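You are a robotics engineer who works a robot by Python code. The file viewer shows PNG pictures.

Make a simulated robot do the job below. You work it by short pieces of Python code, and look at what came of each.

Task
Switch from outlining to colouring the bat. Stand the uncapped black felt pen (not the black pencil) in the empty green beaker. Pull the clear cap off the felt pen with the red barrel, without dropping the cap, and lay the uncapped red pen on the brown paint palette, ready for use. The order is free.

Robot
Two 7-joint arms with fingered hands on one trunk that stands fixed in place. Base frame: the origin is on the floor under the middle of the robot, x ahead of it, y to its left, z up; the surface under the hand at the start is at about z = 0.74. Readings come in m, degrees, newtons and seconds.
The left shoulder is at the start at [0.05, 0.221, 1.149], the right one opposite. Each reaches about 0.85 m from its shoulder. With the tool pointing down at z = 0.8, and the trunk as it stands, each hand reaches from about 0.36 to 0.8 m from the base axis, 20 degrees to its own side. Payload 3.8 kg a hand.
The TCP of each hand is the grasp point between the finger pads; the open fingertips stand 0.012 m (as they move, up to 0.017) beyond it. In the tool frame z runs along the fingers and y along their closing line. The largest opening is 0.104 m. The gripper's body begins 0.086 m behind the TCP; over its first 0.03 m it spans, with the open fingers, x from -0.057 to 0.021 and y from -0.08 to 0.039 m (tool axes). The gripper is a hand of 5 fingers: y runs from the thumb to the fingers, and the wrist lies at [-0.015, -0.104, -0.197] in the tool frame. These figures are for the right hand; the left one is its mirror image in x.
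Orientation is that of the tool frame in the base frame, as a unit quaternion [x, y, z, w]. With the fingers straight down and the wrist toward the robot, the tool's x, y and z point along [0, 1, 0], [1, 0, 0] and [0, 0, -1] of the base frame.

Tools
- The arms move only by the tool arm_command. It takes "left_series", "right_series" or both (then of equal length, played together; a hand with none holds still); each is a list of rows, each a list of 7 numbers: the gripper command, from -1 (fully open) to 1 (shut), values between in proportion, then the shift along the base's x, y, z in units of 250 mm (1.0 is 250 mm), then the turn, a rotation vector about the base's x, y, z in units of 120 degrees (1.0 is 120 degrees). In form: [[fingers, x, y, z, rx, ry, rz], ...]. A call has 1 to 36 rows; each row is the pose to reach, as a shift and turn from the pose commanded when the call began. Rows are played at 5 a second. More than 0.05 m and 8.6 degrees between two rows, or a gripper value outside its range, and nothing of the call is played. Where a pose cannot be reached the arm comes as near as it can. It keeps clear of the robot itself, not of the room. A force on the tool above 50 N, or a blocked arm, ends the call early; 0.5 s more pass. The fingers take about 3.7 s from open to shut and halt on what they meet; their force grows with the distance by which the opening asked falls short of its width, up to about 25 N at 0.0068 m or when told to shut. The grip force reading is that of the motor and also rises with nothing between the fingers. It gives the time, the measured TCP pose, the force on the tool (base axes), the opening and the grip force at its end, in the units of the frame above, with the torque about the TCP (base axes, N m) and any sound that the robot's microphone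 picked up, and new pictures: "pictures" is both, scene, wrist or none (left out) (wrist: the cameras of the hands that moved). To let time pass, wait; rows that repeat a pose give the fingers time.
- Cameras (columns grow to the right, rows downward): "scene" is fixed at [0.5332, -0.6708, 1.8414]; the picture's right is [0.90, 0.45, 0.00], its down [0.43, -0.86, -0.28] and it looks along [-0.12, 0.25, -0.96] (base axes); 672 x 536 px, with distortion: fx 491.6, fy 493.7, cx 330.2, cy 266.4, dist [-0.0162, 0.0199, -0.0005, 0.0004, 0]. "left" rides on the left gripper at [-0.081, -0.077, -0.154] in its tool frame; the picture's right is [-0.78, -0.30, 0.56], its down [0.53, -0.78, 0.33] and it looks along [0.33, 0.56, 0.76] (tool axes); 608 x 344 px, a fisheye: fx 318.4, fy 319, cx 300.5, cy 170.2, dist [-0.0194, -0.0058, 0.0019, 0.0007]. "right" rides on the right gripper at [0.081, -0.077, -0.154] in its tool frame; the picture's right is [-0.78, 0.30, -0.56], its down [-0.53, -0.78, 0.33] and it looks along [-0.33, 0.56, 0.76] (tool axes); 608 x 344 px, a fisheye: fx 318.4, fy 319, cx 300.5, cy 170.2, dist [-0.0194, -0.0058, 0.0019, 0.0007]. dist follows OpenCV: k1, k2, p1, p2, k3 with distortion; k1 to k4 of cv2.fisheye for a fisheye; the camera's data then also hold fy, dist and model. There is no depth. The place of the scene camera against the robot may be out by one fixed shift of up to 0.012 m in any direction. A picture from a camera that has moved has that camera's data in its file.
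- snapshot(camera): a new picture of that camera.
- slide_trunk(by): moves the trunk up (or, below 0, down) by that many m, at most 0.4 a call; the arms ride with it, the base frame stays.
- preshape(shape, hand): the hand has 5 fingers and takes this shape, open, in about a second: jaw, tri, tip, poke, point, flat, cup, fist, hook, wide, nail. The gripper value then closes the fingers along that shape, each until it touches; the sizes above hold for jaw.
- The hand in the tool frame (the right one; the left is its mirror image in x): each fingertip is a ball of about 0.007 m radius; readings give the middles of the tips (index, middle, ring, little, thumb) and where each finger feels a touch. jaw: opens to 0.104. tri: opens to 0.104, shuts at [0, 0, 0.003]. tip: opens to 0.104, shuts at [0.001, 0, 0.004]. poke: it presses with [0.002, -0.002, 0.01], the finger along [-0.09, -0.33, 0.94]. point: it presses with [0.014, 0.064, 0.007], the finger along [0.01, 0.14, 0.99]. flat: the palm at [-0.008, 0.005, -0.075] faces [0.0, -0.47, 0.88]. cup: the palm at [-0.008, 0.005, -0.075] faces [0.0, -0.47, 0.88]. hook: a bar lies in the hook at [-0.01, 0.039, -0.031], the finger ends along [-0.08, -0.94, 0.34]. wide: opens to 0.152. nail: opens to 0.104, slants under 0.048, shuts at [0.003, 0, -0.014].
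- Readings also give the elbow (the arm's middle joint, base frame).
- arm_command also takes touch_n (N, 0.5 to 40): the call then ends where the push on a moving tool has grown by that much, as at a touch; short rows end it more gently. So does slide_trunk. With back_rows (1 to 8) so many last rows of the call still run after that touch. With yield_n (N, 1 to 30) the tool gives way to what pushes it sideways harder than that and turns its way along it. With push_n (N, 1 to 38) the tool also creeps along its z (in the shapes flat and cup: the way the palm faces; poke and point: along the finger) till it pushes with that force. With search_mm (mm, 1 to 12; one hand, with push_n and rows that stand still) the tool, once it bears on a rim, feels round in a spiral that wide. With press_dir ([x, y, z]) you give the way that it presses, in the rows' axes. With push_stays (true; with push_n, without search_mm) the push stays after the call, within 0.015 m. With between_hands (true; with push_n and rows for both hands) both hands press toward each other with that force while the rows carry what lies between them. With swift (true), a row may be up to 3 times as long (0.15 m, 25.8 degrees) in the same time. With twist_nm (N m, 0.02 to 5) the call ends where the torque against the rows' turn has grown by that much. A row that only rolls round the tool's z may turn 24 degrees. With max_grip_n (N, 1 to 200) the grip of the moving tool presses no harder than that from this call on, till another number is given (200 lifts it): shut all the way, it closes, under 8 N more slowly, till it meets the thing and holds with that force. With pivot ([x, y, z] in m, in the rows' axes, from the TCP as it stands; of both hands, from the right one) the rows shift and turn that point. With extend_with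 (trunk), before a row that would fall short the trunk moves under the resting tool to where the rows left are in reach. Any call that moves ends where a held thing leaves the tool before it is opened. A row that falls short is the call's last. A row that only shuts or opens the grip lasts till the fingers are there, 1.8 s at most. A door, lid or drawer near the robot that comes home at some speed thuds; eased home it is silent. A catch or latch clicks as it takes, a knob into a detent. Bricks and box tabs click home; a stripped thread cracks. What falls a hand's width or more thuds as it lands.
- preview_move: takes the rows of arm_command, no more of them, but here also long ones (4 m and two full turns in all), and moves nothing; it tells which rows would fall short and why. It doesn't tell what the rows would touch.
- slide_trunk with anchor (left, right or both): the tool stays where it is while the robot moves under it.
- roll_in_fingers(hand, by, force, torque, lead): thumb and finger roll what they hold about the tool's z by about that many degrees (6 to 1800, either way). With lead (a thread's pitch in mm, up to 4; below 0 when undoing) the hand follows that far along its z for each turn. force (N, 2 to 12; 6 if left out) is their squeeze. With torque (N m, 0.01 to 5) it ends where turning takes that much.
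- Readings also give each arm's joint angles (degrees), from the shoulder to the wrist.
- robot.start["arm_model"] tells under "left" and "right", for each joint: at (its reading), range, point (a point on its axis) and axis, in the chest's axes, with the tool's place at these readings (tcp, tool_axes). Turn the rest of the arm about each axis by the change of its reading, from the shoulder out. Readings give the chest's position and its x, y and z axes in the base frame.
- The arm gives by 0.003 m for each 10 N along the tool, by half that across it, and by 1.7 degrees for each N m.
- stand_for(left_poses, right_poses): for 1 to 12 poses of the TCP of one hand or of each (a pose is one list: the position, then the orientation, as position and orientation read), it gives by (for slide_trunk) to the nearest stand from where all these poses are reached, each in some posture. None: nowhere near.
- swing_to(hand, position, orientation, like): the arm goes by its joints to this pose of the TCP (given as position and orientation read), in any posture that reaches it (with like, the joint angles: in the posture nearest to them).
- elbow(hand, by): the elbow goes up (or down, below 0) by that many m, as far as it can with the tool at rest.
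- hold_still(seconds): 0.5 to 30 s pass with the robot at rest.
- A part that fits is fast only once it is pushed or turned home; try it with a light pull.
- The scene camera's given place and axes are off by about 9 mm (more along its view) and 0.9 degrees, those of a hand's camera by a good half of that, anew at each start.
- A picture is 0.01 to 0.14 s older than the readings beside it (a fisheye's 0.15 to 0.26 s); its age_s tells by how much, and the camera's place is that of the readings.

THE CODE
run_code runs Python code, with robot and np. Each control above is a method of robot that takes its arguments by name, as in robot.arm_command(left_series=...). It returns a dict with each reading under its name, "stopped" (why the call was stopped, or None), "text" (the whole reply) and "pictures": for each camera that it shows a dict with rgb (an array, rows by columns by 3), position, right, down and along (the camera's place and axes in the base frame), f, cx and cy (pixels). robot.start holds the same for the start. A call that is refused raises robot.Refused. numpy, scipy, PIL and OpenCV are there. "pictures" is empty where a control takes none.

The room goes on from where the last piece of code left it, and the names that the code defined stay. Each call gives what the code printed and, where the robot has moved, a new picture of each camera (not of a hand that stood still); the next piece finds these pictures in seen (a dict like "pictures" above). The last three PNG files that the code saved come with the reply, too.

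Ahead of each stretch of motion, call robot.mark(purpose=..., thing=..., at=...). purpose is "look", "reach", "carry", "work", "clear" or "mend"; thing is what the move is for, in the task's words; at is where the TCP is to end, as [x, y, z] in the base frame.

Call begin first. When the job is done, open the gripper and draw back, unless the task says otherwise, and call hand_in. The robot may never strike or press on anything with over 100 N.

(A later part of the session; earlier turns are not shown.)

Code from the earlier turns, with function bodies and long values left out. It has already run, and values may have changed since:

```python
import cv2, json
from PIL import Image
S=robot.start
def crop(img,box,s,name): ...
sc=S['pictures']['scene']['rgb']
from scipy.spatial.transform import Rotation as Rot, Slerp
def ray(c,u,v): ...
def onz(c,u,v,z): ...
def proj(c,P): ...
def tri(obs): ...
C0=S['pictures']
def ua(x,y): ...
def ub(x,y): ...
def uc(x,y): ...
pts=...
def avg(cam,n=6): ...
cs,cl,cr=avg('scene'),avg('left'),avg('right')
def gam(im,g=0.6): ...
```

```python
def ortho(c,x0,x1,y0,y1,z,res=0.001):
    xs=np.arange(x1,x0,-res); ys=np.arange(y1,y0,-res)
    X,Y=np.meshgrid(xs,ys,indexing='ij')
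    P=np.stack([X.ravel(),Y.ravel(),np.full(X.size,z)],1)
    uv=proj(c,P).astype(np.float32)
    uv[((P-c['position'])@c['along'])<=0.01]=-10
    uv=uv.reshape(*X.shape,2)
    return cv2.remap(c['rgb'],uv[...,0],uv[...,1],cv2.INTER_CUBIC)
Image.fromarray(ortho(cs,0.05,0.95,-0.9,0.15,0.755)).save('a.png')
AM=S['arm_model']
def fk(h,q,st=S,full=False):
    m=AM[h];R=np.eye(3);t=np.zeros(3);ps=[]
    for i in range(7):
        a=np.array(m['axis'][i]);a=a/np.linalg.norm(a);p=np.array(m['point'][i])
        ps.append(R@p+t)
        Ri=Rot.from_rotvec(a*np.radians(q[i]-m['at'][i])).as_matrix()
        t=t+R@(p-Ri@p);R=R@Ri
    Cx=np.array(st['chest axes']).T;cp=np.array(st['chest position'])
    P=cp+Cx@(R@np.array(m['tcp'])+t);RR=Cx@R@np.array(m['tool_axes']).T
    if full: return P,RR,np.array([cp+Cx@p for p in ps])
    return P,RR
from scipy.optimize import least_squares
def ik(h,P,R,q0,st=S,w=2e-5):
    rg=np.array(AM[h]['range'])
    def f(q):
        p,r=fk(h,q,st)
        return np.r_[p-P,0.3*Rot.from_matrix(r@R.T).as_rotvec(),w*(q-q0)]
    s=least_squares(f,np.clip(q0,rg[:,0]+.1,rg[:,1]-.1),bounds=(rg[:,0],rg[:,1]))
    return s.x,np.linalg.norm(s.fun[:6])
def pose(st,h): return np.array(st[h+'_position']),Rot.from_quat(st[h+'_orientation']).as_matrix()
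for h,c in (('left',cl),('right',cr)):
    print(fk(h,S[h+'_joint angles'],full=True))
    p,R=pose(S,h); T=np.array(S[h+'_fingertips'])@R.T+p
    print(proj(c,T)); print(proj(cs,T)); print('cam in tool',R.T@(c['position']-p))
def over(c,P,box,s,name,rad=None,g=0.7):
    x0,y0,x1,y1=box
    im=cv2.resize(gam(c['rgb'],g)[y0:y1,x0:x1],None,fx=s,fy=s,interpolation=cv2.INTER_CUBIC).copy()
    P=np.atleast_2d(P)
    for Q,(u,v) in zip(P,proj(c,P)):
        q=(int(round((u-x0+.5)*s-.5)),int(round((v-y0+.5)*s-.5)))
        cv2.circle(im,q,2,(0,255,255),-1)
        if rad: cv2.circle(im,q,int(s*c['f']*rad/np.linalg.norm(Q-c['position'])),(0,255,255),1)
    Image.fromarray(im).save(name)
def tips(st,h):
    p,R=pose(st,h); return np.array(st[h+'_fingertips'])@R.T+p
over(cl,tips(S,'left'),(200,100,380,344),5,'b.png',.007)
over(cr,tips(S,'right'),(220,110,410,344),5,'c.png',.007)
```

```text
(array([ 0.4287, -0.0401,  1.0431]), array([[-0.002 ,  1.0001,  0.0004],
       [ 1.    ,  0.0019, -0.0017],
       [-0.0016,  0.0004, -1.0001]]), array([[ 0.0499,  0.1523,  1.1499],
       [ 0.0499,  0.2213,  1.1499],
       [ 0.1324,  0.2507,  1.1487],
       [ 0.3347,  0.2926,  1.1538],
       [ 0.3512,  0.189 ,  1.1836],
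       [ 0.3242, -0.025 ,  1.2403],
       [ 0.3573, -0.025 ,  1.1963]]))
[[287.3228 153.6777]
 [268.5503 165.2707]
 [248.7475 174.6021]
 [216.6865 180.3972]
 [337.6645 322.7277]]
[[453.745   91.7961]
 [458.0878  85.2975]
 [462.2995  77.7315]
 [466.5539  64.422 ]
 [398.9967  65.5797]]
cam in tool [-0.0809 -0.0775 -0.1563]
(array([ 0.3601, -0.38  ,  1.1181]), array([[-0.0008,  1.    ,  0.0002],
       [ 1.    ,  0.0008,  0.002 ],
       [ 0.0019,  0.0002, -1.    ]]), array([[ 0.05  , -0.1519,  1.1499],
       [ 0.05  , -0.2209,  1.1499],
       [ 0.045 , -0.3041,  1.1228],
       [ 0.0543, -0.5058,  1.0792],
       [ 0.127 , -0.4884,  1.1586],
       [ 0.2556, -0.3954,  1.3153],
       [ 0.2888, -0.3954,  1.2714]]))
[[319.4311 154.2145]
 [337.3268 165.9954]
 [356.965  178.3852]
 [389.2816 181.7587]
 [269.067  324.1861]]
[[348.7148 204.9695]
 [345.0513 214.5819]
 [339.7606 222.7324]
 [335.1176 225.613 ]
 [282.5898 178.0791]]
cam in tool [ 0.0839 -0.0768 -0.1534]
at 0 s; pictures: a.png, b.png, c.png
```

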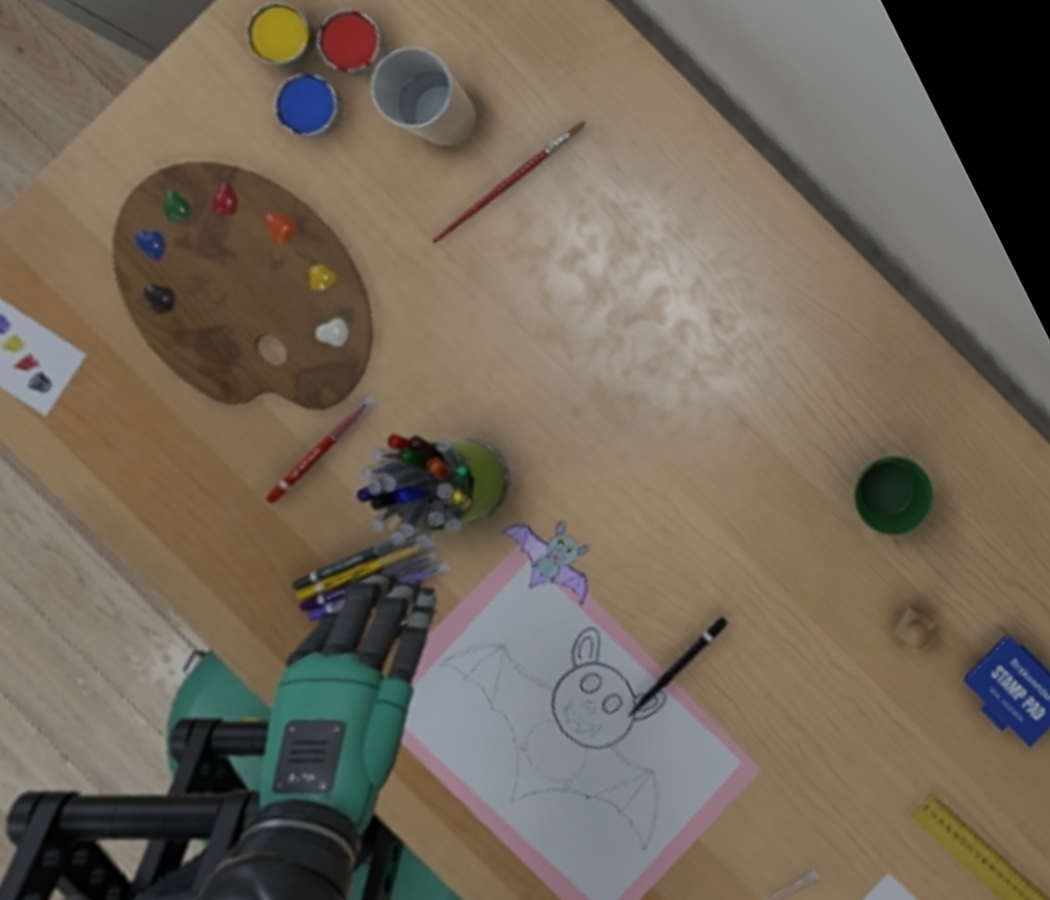

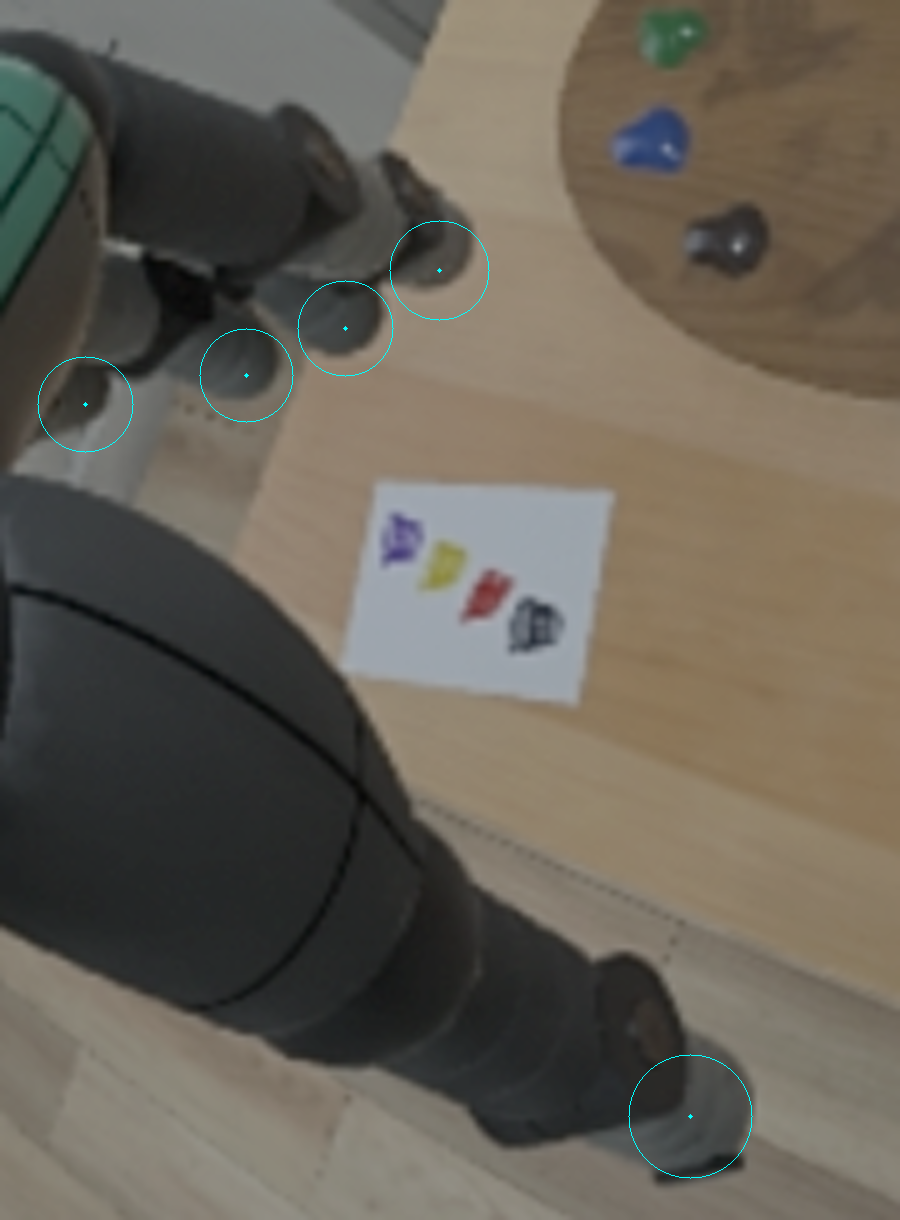

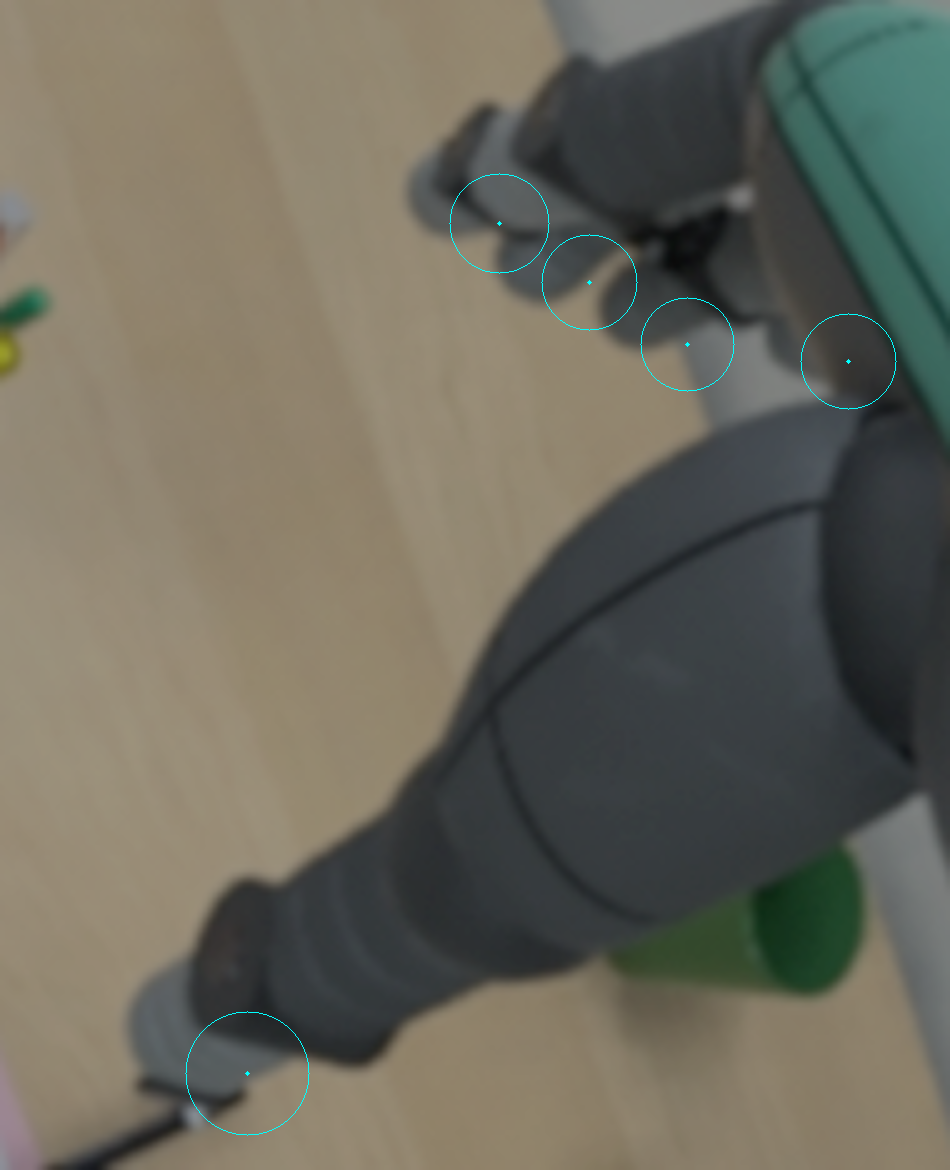

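```python
NAMES=['scene','left','right']
CAL={n:np.zeros(6) for n in NAMES}
VIEWS=[]
def addview(name,c,st):
    v={'name':name,'c':c,'Rt':np.eye(3) if name=='scene' else pose(st,name)[1],'st':st}
    VIEWS.append(v); return len(VIEWS)-1
def corr(v,cal=None):
    cal=cal or CAL; d=cal[v['name']]; c=dict(v['c']); Rt=v['Rt']
    c['position']=np.array(c['position'])+Rt@d[:3]
    Rm=Rot.from_rotvec(Rt@d[3:]).as_matrix()
    for k in('right','down','along'): c[k]=Rm@np.array(c[k])
    return c
V=lambda i:corr(VIEWS[i])
addview('scene',cs,S);addview('left',cl,S);addview('right',cr,S)
def un(box,s): return lambda x,y:(box[0]+(x+.5)/s-.5,box[1]+(y+.5)/s-.5)
FIX=[]  # view, world point, uv, sigma
f=un((200,100),5);T=tips(S,'left')
for i,p in zip((0,1,2,4),((426,240),(335,309),(235,354),(693,1097))): FIX.append((1,T[i],f(*p),1.2))
f=un((250,0),5)
FIX.append((0,T[4],f(752,303),1.0));FIX.append((0,T[0],f(1033,432),1.0))
f=un((220,110),5);T=tips(S,'right')
for i,p in zip((0,1,2,4),((455,192),(543,255),(642,306),(190,1028))): FIX.append((2,T[i],f(*p),1.2))
# features picked in the top-down view (col,row), height over the table
FE={'white':(332,332,.007),'yel':(321,277,.007),'ora':(279,228,.007),'red':(225,199,.007),'grn':(177,205,.007),'blu':(151,243,.007),'blk':(159,298,.007),'hole':(271,349,.003),
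'sw1':(39,382,0),'sw2':(14,344,0),'swc':(85,355,0),'swd':(46,414,0),'ring':(282,487,.006),'bat':(556,555,0),'head':(592,683,0),'ear':(586,640,0),'wing':(498,650,0),'brush':(437,239,.003),
'wing2':(650,775,0),'pink':(755,768,0),'tail':(515,795,0),'ear2':(650,705,0.002),'bring':(707,636,.005)}
FP={k:np.array([0.95-r*.001,0.15-c*.001,0.755]) for k,(c,r,h) in FE.items()}
OBS={k:[(0,tuple(proj(cs,P)[0]))] for k,P in FP.items()}
ZT=0.75
def match(vi,keys=None,w=0.018,sr=0.022,res=0.0005,th=0.8):
    c0=V(0);c=V(vi)
    for k in keys or FE:
        P=onz(c0,*OBS[k][0][1],ZT+FE[k][2])
        if (P-c['position'])@c['along']<.03: continue
        u,v=proj(c,P)[0]
        if not(8<u<600 and 8<v<336): continue
        t=ortho(c0,P[0]-w,P[0]+w,P[1]-w,P[1]+w,P[2],res).astype(np.float32)
        W=w+sr
        im=ortho(c,P[0]-W,P[0]+W,P[1]-W,P[1]+W,P[2],res).astype(np.float32)
        im=cv2.GaussianBlur(im,(0,0),1.5)
        m=cv2.matchTemplate(im,t,cv2.TM_CCOEFF_NORMED);_,sc_,_,(j,i)=cv2.minMaxLoc(m)
        Q=P+[sr-i*res,sr-j*res,0]
        print(vi,k,round(sc_,2),Q-P)
        OBS[k]=[o for o in OBS[k] if o[0]!=vi]
        if sc_>th: OBS[k].append((vi,tuple(proj(c,Q)[0])))
match(1);match(2)
ZPRI=(0.745,0.01)
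def ba():
    global ZT,CAL
    ks=[k for k in OBS if len(OBS[k])>1]
    x0=np.r_[np.concatenate([CAL[n] for n in NAMES]),ZT,np.concatenate([FP[k] for k in ks])]
    def f(x):
        cal={n:x[6*i:6*i+6] for i,n in enumerate(NAMES)};cc=[corr(v,cal) for v in VIEWS];r=[]
        for n,(a,b) in zip(NAMES,((.008,.011),(.0035,.006),(.0035,.006))): r+=[cal[n][:3]/a,cal[n][3:]/b]
        r.append([(x[18]-ZPRI[0])/ZPRI[1]])
        for vi,P,uv,sg in FIX: r.append((proj(cc[vi],P)[0]-uv)/sg)
        for i,k in enumerate(ks):
            P=x[19+3*i:22+3*i];h=FE[k][2]
            r.append([(P[2]-x[18]-h)/(0.002 if h else 0.0007)])
            for vi,uv in OBS[k]: r.append((proj(cc[vi],P)[0]-uv)/(0.4 if vi==0 else 0.7))
        return np.concatenate(r)
    s=least_squares(f,x0,loss='soft_l1',f_scale=1.5,x_scale=0.003)
    x=s.x;CAL={n:x[6*i:6*i+6] for i,n in enumerate(NAMES)};ZT=x[18]
    for i,k in enumerate(ks): FP[k]=x[19+3*i:22+3*i]
    sd=np.sqrt(np.diag(np.linalg.inv(s.jac.T@s.jac)))
    print(CAL,'ZT',ZT,sd[18],'rms',np.sqrt(np.mean(s.fun**2)),np.abs(s.fun).max())
ba()
match(1,sr=.008);match(2,sr=.008);ba()
```

```text
1 white 0.99 [ 0.003  -0.0095  0.    ]
1 yel 0.87 [ 0.003 -0.01   0.   ]
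1 ora 0.79 [ 0.0025 -0.011   0.    ]
1 red 0.61 [ 0.002 -0.01   0.   ]
1 grn 0.83 [ 0.0035 -0.0115  0.    ]
1 blu 0.87 [ 0.0035 -0.0115  0.    ]
1 blk 0.85 [ 0.003  -0.0105  0.    ]
1 hole 0.92 [ 0.0045 -0.01    0.    ]
1 sw1 0.99 [ 0.0065 -0.0135  0.    ]
1 sw2 0.99 [ 0.0065 -0.014   0.    ]
1 swc 1.0 [ 0.006 -0.013  0.   ]
1 swd 1.0 [ 0.0065 -0.0135  0.    ]
1 ring 0.84 [ 0.006  -0.0115  0.    ]
1 brush 0.97 [ 0.0035 -0.01    0.    ]
2 white 0.98 [ 0.0005 -0.0055  0.    ]
2 yel 0.89 [-0.0005 -0.005   0.    ]
2 ora 0.79 [-0.003 -0.007  0.   ]
2 red 0.71 [-0.0055 -0.008   0.    ]
2 grn 0.78 [-0.004  -0.0105  0.    ]
2 blu 0.85 [-0.002 -0.01   0.   ]
2 blk 0.87 [-0.0015 -0.01    0.    ]
2 hole 0.94 [ 0.0015 -0.0065  0.    ]
2 sw1 0.97 [ 0.0025 -0.0145  0.    ]
2 sw2 0.97 [ 0.002 -0.015  0.   ]
2 swc 0.99 [ 0.0025 -0.013   0.    ]
2 swd 0.99 [ 0.003 -0.015  0.   ]
2 ring 0.93 [ 0.005  -0.0095  0.    ]
2 bat 0.92 [ 0.0055 -0.002   0.    ]
2 ear 0.92 [ 0.007  -0.0015  0.    ]
2 wing 0.93 [ 0.008 -0.003  0.   ]
2 brush 0.92 [ 0.0005 -0.003   0.    ]
{'scene': array([-0.0058, -0.    , -0.0036, -0.0079, -0.0074, -0.0024]), 'left': array([ 0.002 , -0.0013,  0.0026,  0.0024, -0.0029, -0.0009]), 'right': array([-0.0065, -0.0023, -0.0047,  0.0037,  0.0031,  0.0018])} ZT 0.7446154650037391 0.004019991041065411 rms 0.41744122551007906 1.8605748844914278
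1 white 0.99 [-0.001   0.0005  0.    ]
1 yel 0.86 [-0.0005  0.      0.    ]
1 ora 0.79 [-0.0015 -0.0005  0.    ]
1 red 0.61 [-0.0025  0.001   0.    ]
1 grn 0.83 [-0.001  0.     0.   ]
1 blu 0.87 [-0.001   0.0005  0.    ]
1 blk 0.85 [-0.002   0.0015  0.    ]
1 hole 0.91 [0.    0.001 0.   ]
1 sw1 0.99 [0.0005 0.     0.    ]
1 sw2 0.99 [ 0.001  -0.0005  0.    ]
1 swc 1.0 [0.001 0.    0.   ]
1 swd 1.0 [ 0.0005 -0.0005  0.    ]
1 ring 0.84 [ 0.0005 -0.001   0.    ]
1 brush 0.97 [ 0.    -0.001  0.   ]
2 white 0.98 [-0.001   0.0005  0.    ]
2 yel 0.89 [-0.001  0.001  0.   ]
2 ora 0.79 [-0.0025 -0.0005  0.    ]
2 red 0.7 [-0.0045  0.      0.    ]
2 grn 0.78 [-0.0035 -0.0015  0.    ]
2 blu 0.85 [-0.0015  0.      0.    ]
2 blk 0.87 [-0.002  0.     0.   ]
2 hole 0.94 [0.    0.001 0.   ]
2 sw1 0.98 [0.001 0.    0.   ]
2 sw2 0.97 [ 0.001  -0.0005  0.    ]
2 swc 0.99 [ 0.001  -0.0005  0.    ]
2 swd 0.99 [ 0.0005 -0.001   0.    ]
2 ring 0.93 [ 0.001 -0.002  0.   ]
2 bat 0.92 [ 0.     -0.0005  0.    ]
2 head 0.7 [ 0.0005 -0.0005  0.    ]
2 ear 0.92 [ 0.     -0.0005  0.    ]
2 wing 0.93 [ 0.0005 -0.0005  0.    ]
2 brush 0.92 [0.     0.0005 0.    ]
2 bring 0.64 [ 0.002  -0.0015  0.    ]
{'scene': array([-0.006 , -0.0002, -0.0033, -0.0079, -0.0079, -0.0022]), 'left': array([ 0.002 , -0.0013,  0.0026,  0.0023, -0.0028, -0.0009]), 'right': array([-0.0065, -0.0024, -0.0048,  0.0035,  0.003 ,  0.0017])} ZT 0.7445088402371125 0.004016968837300817 rms 0.42901090855712665 1.8504387410806702
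at 0 s; pictures: none, as the robot has not moved
```

```python
c0=V(0)
bt,bb=onz(c0,*ua(391,390),ZT+.005),onz(c0,*ua(448,586),ZT+.005)
print('black',bt,bb,np.linalg.norm(bt-bb))
f=un((440,105),9)
rb,rj,rc=[onz(V(1),*f(*p),ZT+.005) for p in((205,1000),(331,450),(388,146))]
print('red',rb,rj,rc,np.linalg.norm(rj-rb),np.linalg.norm(rc-rb), 'dia',np.linalg.norm(onz(V(1),*f(260,650),ZT+.005)-onz(V(1),*f(322,663),ZT+.005)))
f=un((220,110),5)
print('beaker rim',tri([(c0,281.7,425.2),(V(2),*f(808,917))]))
BK=tri([(c0,281.7,425.2),(V(2),*f(808,917))])[0]
f=un((240,390),10)
print(np.linalg.norm(onz(c0,*f(236,355),BK[2])-onz(c0,*f(608,355),BK[2])),np.linalg.norm(onz(c0,*f(338,340),.748)-onz(c0,*f(595,340),.748)))
# pen pot tops
for a,b,c in (((917,266),(720,172),(594,398)),((864,193),(760,290),(500,441)),((838,243),(827,220),(577,481)),((862,300),(820,150),(648,470))):
    print('pot top',tri([(c0,*ua(*a)),(V(1),*ub(*b)),(V(2),*uc(*c))]))
Z=np.array([0,0,1.])
def unit(v): v=np.array(v,float); return v/np.linalg.norm(v)
def rot(ax,deg): return Rot.from_rotvec(unit(ax)*np.radians(deg)).as_matrix()
R0=np.array([[0,1,0],[1,0,0],[0,0,-1.]])
def ori(yaw,lean=0,pitch=0):
    # lean>0: the hand's body leans toward tool +x ; pitch>0: body leans toward tool -y (about the pen's axis)
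    return rot(Z,yaw)@R0@rot([1,0,0],-pitch)@rot([0,1,0],-lean)
ub_=unit(bt-bb); yawb=np.degrees(np.arctan2(ub_[1],ub_[0]))-90; print(yawb)
G=bb+ub_*0.078
def path_ik(h,q,P0,Ra,P1,Rb,n=10,st=S,show=True):
    sl=Slerp([0,1],Rot.from_matrix([Ra,Rb]));q=np.array(q,float);em=0
    for t in np.linspace(0,1,n+1)[1:]:
        q,e=ik(h,P0+(P1-P0)*t,sl(t).as_matrix(),q,st);em=max(em,e)
    if show: print(h,q.round(0),'err',round(em,4),'elbow',fk(h,q,st,True)[2][3],'wrist',fk(h,q,st,True)[2][5])
    return q
p,R=pose(S,'right')
for lean in(0,30,40):
    print(ori(yawb,lean))
    q=path_ik('right',S['right_joint angles'],p,R,G,ori(yawb,lean))
    for yw in(45,60,80):
        path_ik('right',q,G,ori(yawb,lean),BK+[0,0,.03],ori(yw,lean-90))
```

```text
black [ 0.2381 -0.4858  0.7495] [ 0.3325 -0.5824  0.7495] 0.13501853673028175
red [ 0.4521 -0.1287  0.7495] [ 0.5168 -0.1934  0.7495] [ 0.5556 -0.2332  0.7495] 0.09149624687362892 0.14705152218885176 dia 0.010667221872166418
beaker rim (array([ 0.462 , -0.7459,  0.8416]), [0.0014, 0.0014])
0.07194468340668975 0.0544147201996489
pot top (array([ 0.514 , -0.3069,  0.8882]), [0.0005, 0.001, 0.0013])
pot top (array([ 0.4671, -0.281 ,  0.8909]), [0.0005, 0.0019, 0.0014])
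pot top (array([ 0.4673, -0.3196,  0.9005]), [0.0003, 0.0012, 0.0011])
pot top (array([ 0.4929, -0.3444,  0.8973]), [0.0014, 0.0024, 0.0011])
44.320597977597856
[[-0.6987  0.7154  0.    ]
 [ 0.7154  0.6987  0.    ]
 [ 0.      0.     -1.    ]]
right [ -30.  121.  -45.   93. -134.  -47. -152.] err 0.1638 elbow [ 0.1496 -0.481   1.2428] wrist [ 0.2137 -0.6103  0.9468]
right [ -66.  114.    1.   34. -152. -115.  -52.] err 0.3003 elbow [ 0.1733 -0.4873  1.1544] wrist [ 0.3336 -0.7491  1.0353]
right [ -66.  122.   -3.   36. -164. -115.  -69.] err 0.3212 elbow [ 0.2038 -0.4706  1.1632] wrist [ 0.3846 -0.7172  1.041 ]
right [ -66.  141.  -33.   42. -164. -115. -105.] err 0.3287 elbow [ 0.267  -0.4154  1.1862] wrist [ 0.4471 -0.663   1.065 ]
[[-0.6051  0.7154  0.3493]
 [ 0.6196  0.6987 -0.3577]
 [-0.5     0.     -0.866 ]]
right [ -66.   68.   26.   97. -164.  -12. -172.] err 0.1037 elbow [-0.0371 -0.4962  1.0973] wrist [ 0.1786 -0.5414  0.8525]
right [ -66.  118.   -0.   28. -161. -103.  -77.] err 0.2336 elbow [ 0.1888 -0.4795  1.1589] wrist [ 0.3595 -0.7486  1.0761]
right [ -66.  125.   -9.   28. -164. -109.  -92.] err 0.2472 elbow [ 0.214  -0.4638  1.1665] wrist [ 0.3984 -0.7249  1.087 ]
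right [ -66.  136.  -27.   32. -164. -110. -116.] err 0.2506 elbow [ 0.2513 -0.4325  1.1803] wrist [ 0.446  -0.685   1.0981]
[[-0.5352  0.7154  0.4491]
 [ 0.5481  0.6987 -0.4599]
 [-0.6428  0.     -0.766 ]]
right [ -66.   67.   29.   97. -164.  -11. -172.] err 0.0985 elbow [-0.0377 -0.4961  1.0977] wrist [ 0.187  -0.5461  0.8623]
right [ -66.  118.   -0.   27. -162.  -99.  -83.] err 0.2077 elbow [ 0.1907 -0.4784  1.1594] wrist [ 0.3629 -0.7486  1.0834]
right [ -66.  124.   -9.   27. -164. -104.  -97.] err 0.2212 elbow [ 0.2128 -0.4647  1.1661] wrist [ 0.397  -0.7277  1.0931]
right [ -66.  134.  -25.   30. -164. -106. -119.] err 0.2256 elbow [ 0.2451 -0.4386  1.1778] wrist [ 0.4404 -0.6926  1.102 ]
at 0 s; pictures: none, as the robot has not moved
```

```python
import time
def allik(h,P,R,n=40,st=S,seed=0,show=True):
    rg=np.array(AM[h]['range']);rs=np.random.RandomState(seed);out=[]
    for i in range(n):
        q,e=ik(h,P,R,rs.uniform(rg[:,0],rg[:,1]),st,w=2e-6)
        if e<0.001 and all(np.abs(q-o).max()>15 for o in out): out.append(q)
    out.sort(key=lambda q:(q[5]>0,fk(h,q,st,True)[2][3][2]))
    if show:
        for q in out: print('  ',q.round(0),'margin',round(min((q-rg[:,0]).min(),(rg[:,1]-q).min())),'elbow',fk(h,q,st,True)[2][3].round(2))
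    return out
t=time.time()
print('grasp');allik('right',G,ori(yawb,35))
print('pregrasp');allik('right',G+[0,0,.08],ori(yawb,35))
print('beaker');allik('right',BK+[0,0,.03],ori(50,-55))
print(time.time()-t)
```

```text
grasp
   [ -16.    3.   60.  113.   65.  -76. -110.] margin 26 elbow [-0.06 -0.26  0.88]
   [ -31.   13.   52.  113.   76.  -61. -104.] margin 31 elbow [-0.11 -0.31  0.92]
   [  58.   -4.  111.  113.   -1. -114. -165.] margin 1 elbow [ 0.27 -0.23  0.95]
   [ -48.   27.   46.  113.   89.  -42. -101.] margin 18 elbow [-0.15 -0.37  0.99]
   [  80.    8.  124.  113.  -27. -109.  172.] margin 0 elbow [ 0.32 -0.28  1.04]
   [ -66.   41.   45.  113.  107.  -24. -105.] margin 0 elbow [-0.14 -0.43  1.07]
   [114.  35. 135. 113. -61. -82. 145.] margin 12 elbow [ 0.27 -0.41  1.19]
   [ 13. 113. -79. 113. -94. -35. 133.] margin 31 elbow [ 0.05 -0.5   1.24]
   [-20. 119. -58. 113. -84. -49. 133.] margin 28 elbow [ 0.12 -0.49  1.25]
   [  -7.   -2.   66.  113. -121.   84.   66.] margin 21 elbow [-0.02 -0.24  0.86]
   [  42.   -8.  100.  113. -164.  112.   30.] margin 0 elbow [ 0.21 -0.21  0.9 ]
   [-48.  27.  46. 113. -92.  42.  79.] margin 18 elbow [-0.15 -0.37  0.99]
   [ 70.   2. 119. 113. 164. 112.   2.] margin 0 elbow [ 0.3  -0.26  1.  ]
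   [-66.  41.  45. 113. -73.  24.  75.] margin 0 elbow [-0.14 -0.43  1.07]
   [ 106.  133. -134.  113.  -59.   17.   66.] margin 13 elbow [-0.13 -0.45  1.1 ]
   [  82.  121. -125.  113.   25.   11.   -6.] margin 22 elbow [-0.08 -0.48  1.17]
   [120.  40. 135. 113. 115.  76. -38.] margin 12 elbow [ 0.25 -0.43  1.21]
   [ 25. 112. -88. 113.  82.  30. -46.] margin 31 elbow [ 0.03 -0.5   1.23]
   [  2. 114. -72. 113.  89.  39. -48.] margin 31 elbow [ 0.07 -0.5   1.24]
   [170.  64. 116. 113.  93.  44. -47.] margin 0 elbow [ 0.1  -0.49  1.25]
pregrasp
   [  25.   -5.   84.  123.   36. -115. -123.] margin 0 elbow [ 0.14 -0.22  0.87]
   [-24.  11.  62. 123.  72. -77. -96.] margin 21 elbow [-0.09 -0.3   0.9 ]
   [-56.  29.  58. 123.  91. -46. -91.] margin 10 elbow [-0.16 -0.38  1.03]
   [ 112.  145. -121.  123.   99.  -36.  -92.] margin 2 elbow [-0.16 -0.41  1.08]
   [  90.    7.  115.  123.  -38. -113.  172.] margin 0 elbow [ 0.33 -0.28  1.1 ]
   [119.  23. 122. 123. -62. -91. 153.] margin 19 elbow [ 0.3  -0.36  1.23]
   [  62.  129. -103.  123. -160.  -12. -172.] margin 0 elbow [-0.09 -0.47  1.24]
   [-25. 139. -62. 123. -82. -60. 143.] margin 8 elbow [ 0.17 -0.43  1.31]
   [  6. 130. -74. 123. -96. -39. 143.] margin 17 elbow [ 0.06 -0.46  1.32]
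   [  -1.    1.   71.  123. -123.   98.   74.] margin 17 elbow [ 0.01 -0.25  0.86]
   [  25.   -5.   84.  123. -144.  115.   57.] margin 0 elbow [ 0.14 -0.22  0.87]
   [ -38.   19.   59.  123. -100.   63.   88.] margin 21 elbow [-0.13 -0.34  0.95]
   [-66.  34.  59. 123. -82.  37.  88.] margin 0 elbow [-0.16 -0.41  1.07]
   [ 87.   6. 114. 123. 144. 115.  -6.] margin 0 elbow [ 0.33 -0.28  1.08]
   [  91.  136. -116.  123.  -58.   20.   75.] margin 11 elbow [-0.14 -0.44  1.16]
   [  64.  129. -104.  123.   15.   12.   12.] margin 18 elbow [-0.09 -0.47  1.24]
   [133.  31. 122. 123. 109.  78. -32.] margin 21 elbow [ 0.25 -0.39  1.27]
   [ -0. 131. -71. 123.  87.  43. -38.] margin 16 elbow [ 0.08 -0.46  1.32]
   [170.  46. 113. 123.  91.  49. -38.] margin 0 elbow [ 0.12 -0.45  1.32]
beaker
20.36699390411377
at 0 s; pictures: none, as the robot has not moved
```

```python
for yw in(-50,-75,-100):
    print('beaker',yw);allik('right',BK+[0,0,.03],ori(yw,-55),n=25)
for q in([-31,13,52,113,76,-61,-104],[-38,19,59,123,-100,63,88],[114,35,135,113,-61,-82,145],[120,40,135,113,115,76,-38]):
    for yw in(-50,-75,-100):
        path_ik('right',q,G+[0,0,.08],ori(yawb,35),BK+[0,0,.1],ori(yw,-55))
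```

```text
beaker -50
   [ 41.  56.  47.  21.  68. -65. -17.] margin 19 elbow [ 0.15 -0.48  1.04]
   [ 37.  59.  34.  21.  83. -62. -17.] margin 19 elbow [ 0.14 -0.48  1.04]
   [  60.   64. -146.    2. -111.  -61.  -29.] margin 0 elbow [ 0.15 -0.48  1.04]
   [ 57.  52.  87.  21.  16. -71. -25.] margin 19 elbow [ 0.17 -0.47  1.05]
   [ 66.  53. 107.  21.  -8. -72. -30.] margin 19 elbow [ 0.18 -0.47  1.06]
   [ 74.  55. 127.  21. -34. -70. -34.] margin 19 elbow [ 0.18 -0.47  1.07]
   [ 59.  62. 104.   2.  -1. -63. -28.] margin 0 elbow [ 0.13 -0.49  1.07]
   [ 58.  62.  70.   2.  34. -63. -27.] margin 0 elbow [ 0.14 -0.49  1.09]
   [  80.   71. -147.   21. -124.  -56.  -37.] margin 0 elbow [ 0.15 -0.49  1.09]
   [ 68.  53. 113.  21. 164.  71. 149.] margin 0 elbow [ 0.18 -0.47  1.06]
   [ 74.  55. 129.  21. 144.  70. 145.] margin 18 elbow [ 0.18 -0.47  1.07]
   [ 53.  74. -77.  21.   7.  52. 151.] margin 19 elbow [ 0.13 -0.49  1.08]
beaker -75
   [ 30.  29.  64.  68.  37. -57.  16.] margin 52 elbow [ 0.15 -0.38  0.93]
   [ 60.  23.  91.  68.   7. -67. -10.] margin 46 elbow [ 0.25 -0.36  0.99]
   [-10.  55.  35.  68.  74. -28.  45.] margin 56 elbow [ 0.03 -0.47  1.  ]
   [ 95.  32. 121.  68. -27. -62. -42.] margin 26 elbow [ 0.28 -0.4   1.12]
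   [  34.   95.  -68.   68. -100.  -10.  -82.] margin 52 elbow [ 0.06 -0.51  1.16]
   [  5.  98. -45.  68. -92. -14. -84.] margin 49 elbow [ 0.07 -0.51  1.17]
   [-61. 133. -41.  68. -50. -48. -62.] margin 5 elbow [ 0.23 -0.45  1.19]
   [  35.   27.   69.   68. -148.   59. -168.] margin 4 elbow [ 0.17 -0.38  0.93]
   [  -2.   48.   40.   68. -114.   35. -140.] margin 32 elbow [ 0.04 -0.45  0.97]
   [ -25.   67.   29.   68.  -91.   16. -130.] margin 41 elbow [ 0.02 -0.49  1.05]
   [ 85.  27. 112.  68. 163.  65. 148.] margin 1 elbow [ 0.29 -0.38  1.08]
   [ -52.   80.   36.   68.  -28.    3. -171.] margin 1 elbow [ 0.03 -0.51  1.11]
   [ 117.   98. -138.   68.   19.    3.  145.] margin 9 elbow [ 0.04 -0.51  1.12]
   [ 39.  95. -72.  68.  79.  10.  98.] margin 52 elbow [ 0.06 -0.51  1.15]
   [104.  37. 128.  68. 144.  58. 130.] margin 19 elbow [ 0.27 -0.41  1.15]
   [170.  79. 145.  68.  93.  17.  96.] margin 0 elbow [ 0.08 -0.51  1.18]
beaker -100
   [ 36.  13.  65.  83.   1. -46.  43.] margin 36 elbow [ 0.19 -0.31  0.91]
   [ -3.  44.  34.  83.  11. -42. 104.] margin 61 elbow [ 0.04 -0.44  0.95]
   [ 59.   7.  85.  83.  -5. -45.  14.] margin 30 elbow [ 0.27 -0.29  0.97]
   [ 89.  12. 113.  83. -11. -41. -25.] margin 34 elbow [ 0.32 -0.31  1.1 ]
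   [  94.   96. -117.   83.    9.  -33.  172.] margin 0 elbow [ 0.04 -0.51  1.14]
   [   9.   98.  -43.   83.    6.  -32. -172.] margin 0 elbow [ 0.07 -0.51  1.17]
   [-60. 147. -42.  83. -11. -35. -76.] margin 0 elbow [ 0.28 -0.4   1.22]
   [ -28.  115.  -26.   83.    0.  -31. -140.] margin 32 elbow [ 0.14 -0.49  1.22]
   [ 132.   46.  147.   83.   -7.  -33. -102.] margin 0 elbow [ 0.22 -0.44  1.24]
right [ 24.  61.  35.  39.  88. -63.  -1.] err 0.0 elbow [ 0.1084 -0.4853  1.0366] wrist [ 0.2644 -0.7752  1.0424]
right [ 15.  41.  53.  75.  47. -55.  37.] err 0.0 elbow [ 0.0929 -0.4286  0.947 ] wrist [ 0.2705 -0.689   1.0424]
right [ 42.  15.  64.  89.  -4. -56.  44.] err 0.0 elbow [ 0.2139 -0.3208  0.9279] wrist [ 0.3124 -0.6134  1.0424]
right [  8.  77.   4.  39. -41.  50. 172.] err 0.0 elbow [ 0.08   -0.5064  1.0887] wrist [ 0.2644 -0.7753  1.0425]
right [  57.   24.   85.   72. -164.   71.  172.] err 0.0366 elbow [ 0.2446 -0.3682  0.9869] wrist [ 0.2559 -0.6964  1.011 ]
right [  62.    6.   92.   87. -164.   47.  172.] err 0.0779 elbow [ 0.2818 -0.2819  0.9806] wrist [ 0.283  -0.6108  0.965 ]
right [170.  78. 147.  52.  36.  42. 143.] err 0.1601 elbow [ 0.0875 -0.5099  1.1848] wrist [ 0.2534 -0.7584  1.0463]
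right [167.  63. 136.  75.  99.  23. 107.] err 0.1238 elbow [ 0.1118 -0.4894  1.2509] wrist [ 0.2705 -0.689   1.0425]
right [170.  61. 147.  80.  43. -18. 172.] err 0.0898 elbow [ 0.1135 -0.4833  1.265 ] wrist [ 0.3336 -0.6418  1.0781]
right [114.  58. 139.  39. 101.  66. 138.] err 0.0 elbow [ 0.1875 -0.4797  1.1656] wrist [ 0.2644 -0.7753  1.0425]
right [144.  50. 134.  75. 115.  39. 116.] err 0.0 elbow [ 0.1846 -0.4573  1.2601] wrist [ 0.2705 -0.689   1.0425]
right [137.  33. 134.  89. 164.  30.  99.] err 0.0 elbow [ 0.2461 -0.3958  1.2805] wrist [ 0.3124 -0.6135  1.0425]
at 0 s; pictures: none, as the robot has not moved
```

```python
Rg=ori(yawb,30)
Ppre=G+[0,0,.12]
q1,e=ik('right',Ppre,Rg,np.array([-38,22,58,125,78,-68,-90.]));print(q1,e)
q0=np.array(S['right_joint angles'])
for t in np.linspace(0,1,11):
    P,R,ps=fk('right',q0+(q1-q0)*t,S,True)
    print(round(t,1),P,'cam',P+R@[.081,-.077,-.154],'el',ps[3],'wr',ps[5])
path_ik('right',q1,Ppre,Rg,G,Rg)
Image.fromarray(ortho(V(1),0.40,0.80,-0.30,0.06,ZT+.004,.0004)).save('a.png')
```

```text
[-37.295   24.1396  64.3423 123.6649  82.6978 -71.9565 -83.3161] 1.3269314720495203e-06
0.0 [ 0.3601 -0.38    1.1181] cam [ 0.283  -0.2993  1.2722] el [ 0.0543 -0.5058  1.0792] wr [ 0.2556 -0.3954  1.3153]
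0.1 [ 0.3702 -0.2993  1.1359] cam [ 0.2754 -0.3088  1.3006] el [ 0.044  -0.4992  1.0568] wr [ 0.2596 -0.4161  1.2914]
0.2 [ 0.3656 -0.2506  1.1967] cam [ 0.2703 -0.3482  1.3294] el [ 0.0312 -0.4907  1.0359] wr [ 0.2607 -0.4358  1.2657]
0.3 [ 0.3609 -0.2594  1.2775] cam [ 0.2711 -0.4154  1.3393] el [ 0.0162 -0.4805  1.0171] wr [ 0.2586 -0.4545  1.2385]
0.4 [ 0.3657 -0.3296  1.3411] cam [ 0.2757 -0.4951  1.3142] el [-0.0008 -0.4684  1.0006] wr [ 0.2531 -0.4719  1.2103]
0.5 [ 0.379  -0.4402  1.3534] cam [ 0.2778 -0.5645  1.251 ] el [-0.0194 -0.4547  0.9867] wr [ 0.244  -0.4878  1.1816]
0.6 [ 0.392  -0.5541  1.2993] cam [ 0.2699 -0.6033  1.162 ] el [-0.0392 -0.4395  0.9755] wr [ 0.2312 -0.5021  1.1528]
0.7 [ 0.393  -0.6325  1.1897] cam [ 0.248  -0.6026  1.0702] el [-0.0599 -0.4227  0.9673] wr [ 0.2146 -0.5144  1.1245]
0.8 [ 0.3743 -0.6513  1.0568] cam [ 0.2128 -0.5687  0.9994] el [-0.0809 -0.4046  0.9621] wr [ 0.1944 -0.5246  1.0972]
0.9 [ 0.3346 -0.6092  0.94  ] cam [ 0.1686 -0.5192  0.9635] el [-0.102  -0.3852  0.96  ] wr [ 0.1705 -0.5327  1.0715]
1.0 [ 0.278  -0.5266  0.8695] cam [ 0.1201 -0.4751  0.9624] el [-0.1226 -0.3647  0.961 ] wr [ 0.1434 -0.5383  1.0478]
right [-34.  18.  51. 112.  78. -61. -98.] err 0.0 elbow [-0.1157 -0.3353  0.9364] wrist [ 0.1434 -0.5383  0.9278]
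at 0 s; pictures: a.png
```

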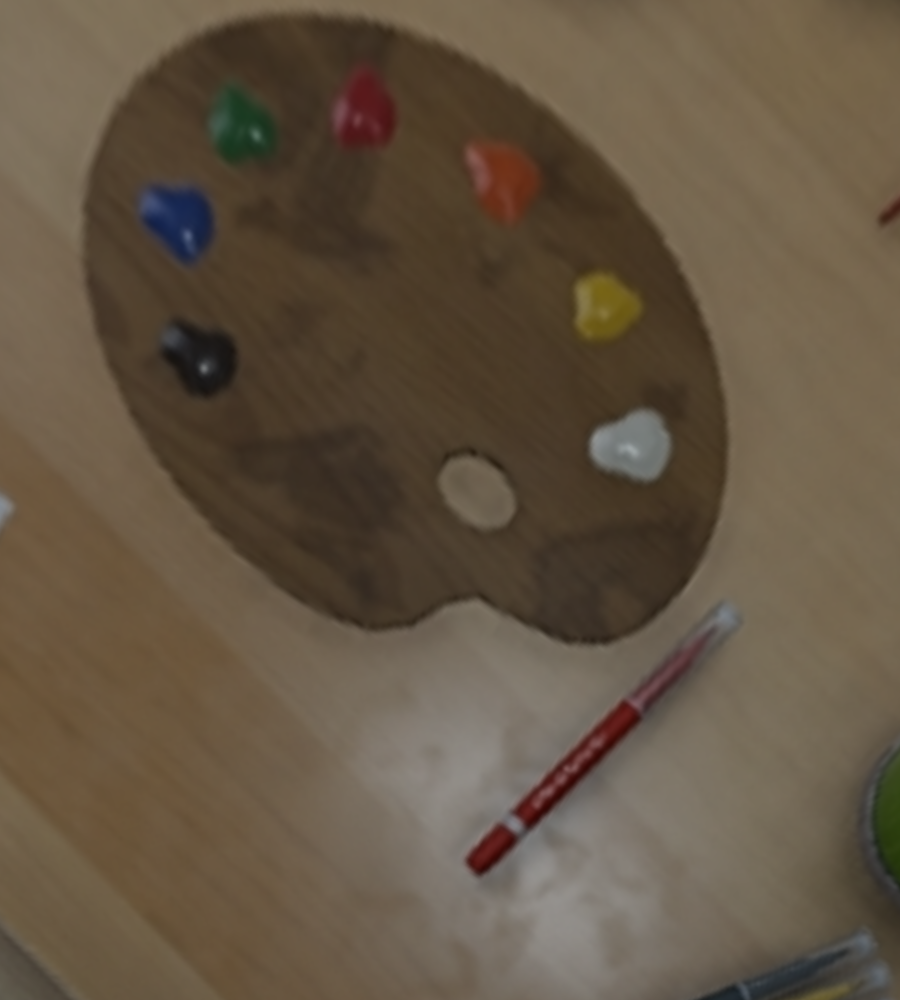

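```python
def quat(R): return [float(x) for x in Rot.from_matrix(R).as_quat()]
L=lambda a:[float(x) for x in a]
def brief(r,hs=('right',)):
    print('t',r['t'],'stopped',r['stopped'])
    for line in r['text'].split('\n'):
        if line.startswith('t:') or line.startswith('chest axes') or line.startswith('trunk travel'): continue
        if (line.startswith('left_') and 'left' not in hs) or (line.startswith('right_') and 'right' not in hs): continue
        print('  ',line)
robot.mark(purpose='reach',thing='uncapped black felt pen',at=L(G))
st=robot.preshape(shape='tip',hand='right');brief(st)
try:
    st=robot.swing_to(hand='right',position=L(Ppre),orientation=quat(Rg),like=L(q1));brief(st)
except robot.Refused as e: print('refused',e)
```

```text
t 0.9 stopped None
   right_position: [0.3615, -0.3818, 1.1156]
   right_orientation: [0.707, 0.707, 0.0, 0.0]
   right_contact_force: [-0.2, 0.3, 0.6]
   right_ft_torque: [-0.01, 0.0, 0.01]
   right_gripper_width: 0.103
   right_finger_force: 0.0
   right_shape: tip
   right_fingertips: [[0.0009, 0.0582, 0.0026], [-0.0092, -0.0033, -0.043], [-0.0251, -0.0079, -0.0503], [-0.0372, -0.0077, -0.0557], [0.0006, -0.0592, 0.0025]]
   right_joint angles: [-2.5, 71.7, 54.9, 130.2, -95.6, 102.3, -154.7]
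   right_elbow: [0.0543, -0.5065, 1.0812]
   chest position: [0.0105, 0.0001, 1.1552]
t 5.7 stopped None
   right_position: [0.2774, -0.5267, 0.8692]
   right_orientation: [0.374, 0.89, -0.099, 0.24]
   right_contact_force: [-0.2, -0.4, 0.4]
   right_ft_torque: [0.0, 0.0, 0.01]
   right_gripper_width: 0.1039
   right_finger_force: 0.0
   right_shape: tip
   right_fingertips: [[0.0005, 0.058, 0.0022], [-0.0088, -0.0039, -0.0475], [-0.0258, -0.0076, -0.0545], [-0.038, -0.0093, -0.0621], [0.0001, -0.0599, 0.0023]]
   right_joint angles: [-36.7, 23.9, 64.4, 123.7, 82.5, -72.5, -83.4]
   right_elbow: [-0.1217, -0.361, 0.9588]
   chest position: [0.0102, 0.0001, 1.1555]
at 6 s; pictures: scene, right
```

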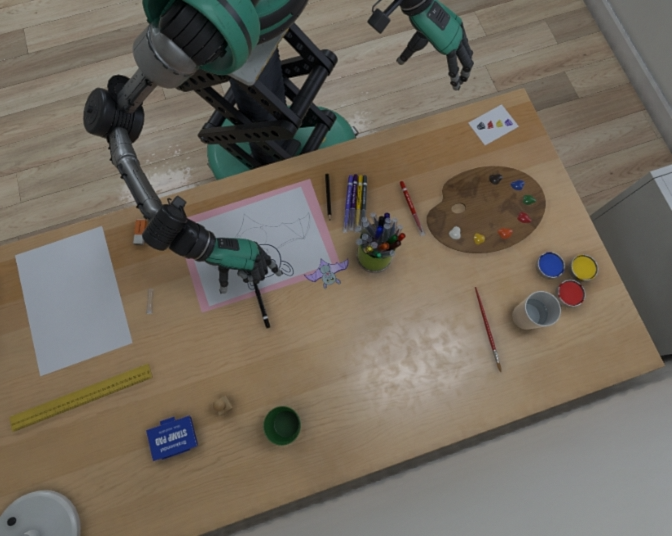

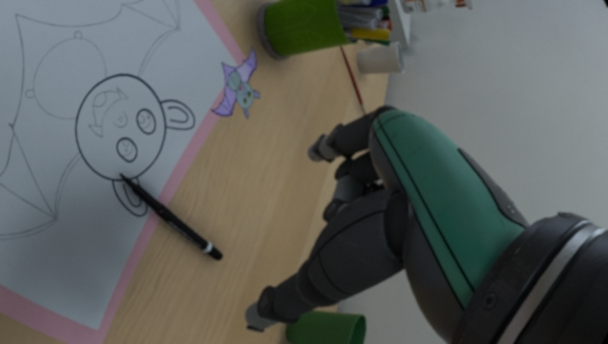

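```python
v3=addview('right',avg('right',4),st)
match(v3,['bat','head','ear','wing','wing2','pink','tail','ear2','bring'],sr=.014,th=.78);ba()
over(V(v3),[bt,bb,G],(100,150,260,280),7,'a.png')
over(V(v3),np.r_[tips(st,'right'),[BK]],(220,110,410,344),5,'b.png',.007)
vs=addview('scene',avg('scene',4),st)
over(V(vs),tips(st,'right'),(190,220,310,340),8,'c.png',.007)
```

```text
3 bat 0.93 [-0.0015 -0.003   0.    ]
3 head 0.96 [-0.001 -0.004  0.   ]
3 ear 0.95 [-0.001 -0.004  0.   ]
3 wing 0.94 [-0.0015 -0.0035  0.    ]
3 wing2 -0.11 [-0.001  -0.0055  0.    ]
3 tail 0.51 [ 0.002 -0.014  0.   ]
3 ear2 0.93 [-0.002  -0.0035  0.    ]
3 bring 0.93 [ 0.002  -0.0065  0.    ]
{'scene': array([-0.0032, -0.0007,  0.0032, -0.0114, -0.0079,  0.0011]), 'left': array([ 0.0023, -0.0011,  0.0026,  0.002 , -0.0056, -0.0023]), 'right': array([-0.0058, -0.0028, -0.0046,  0.0017, -0.0011,  0.0007])} ZT 0.7424486709593527 0.0012849659444377892 rms 0.48020631023604016 1.66008516234278
at 6 s; pictures: a.png, b.png, c.png
```

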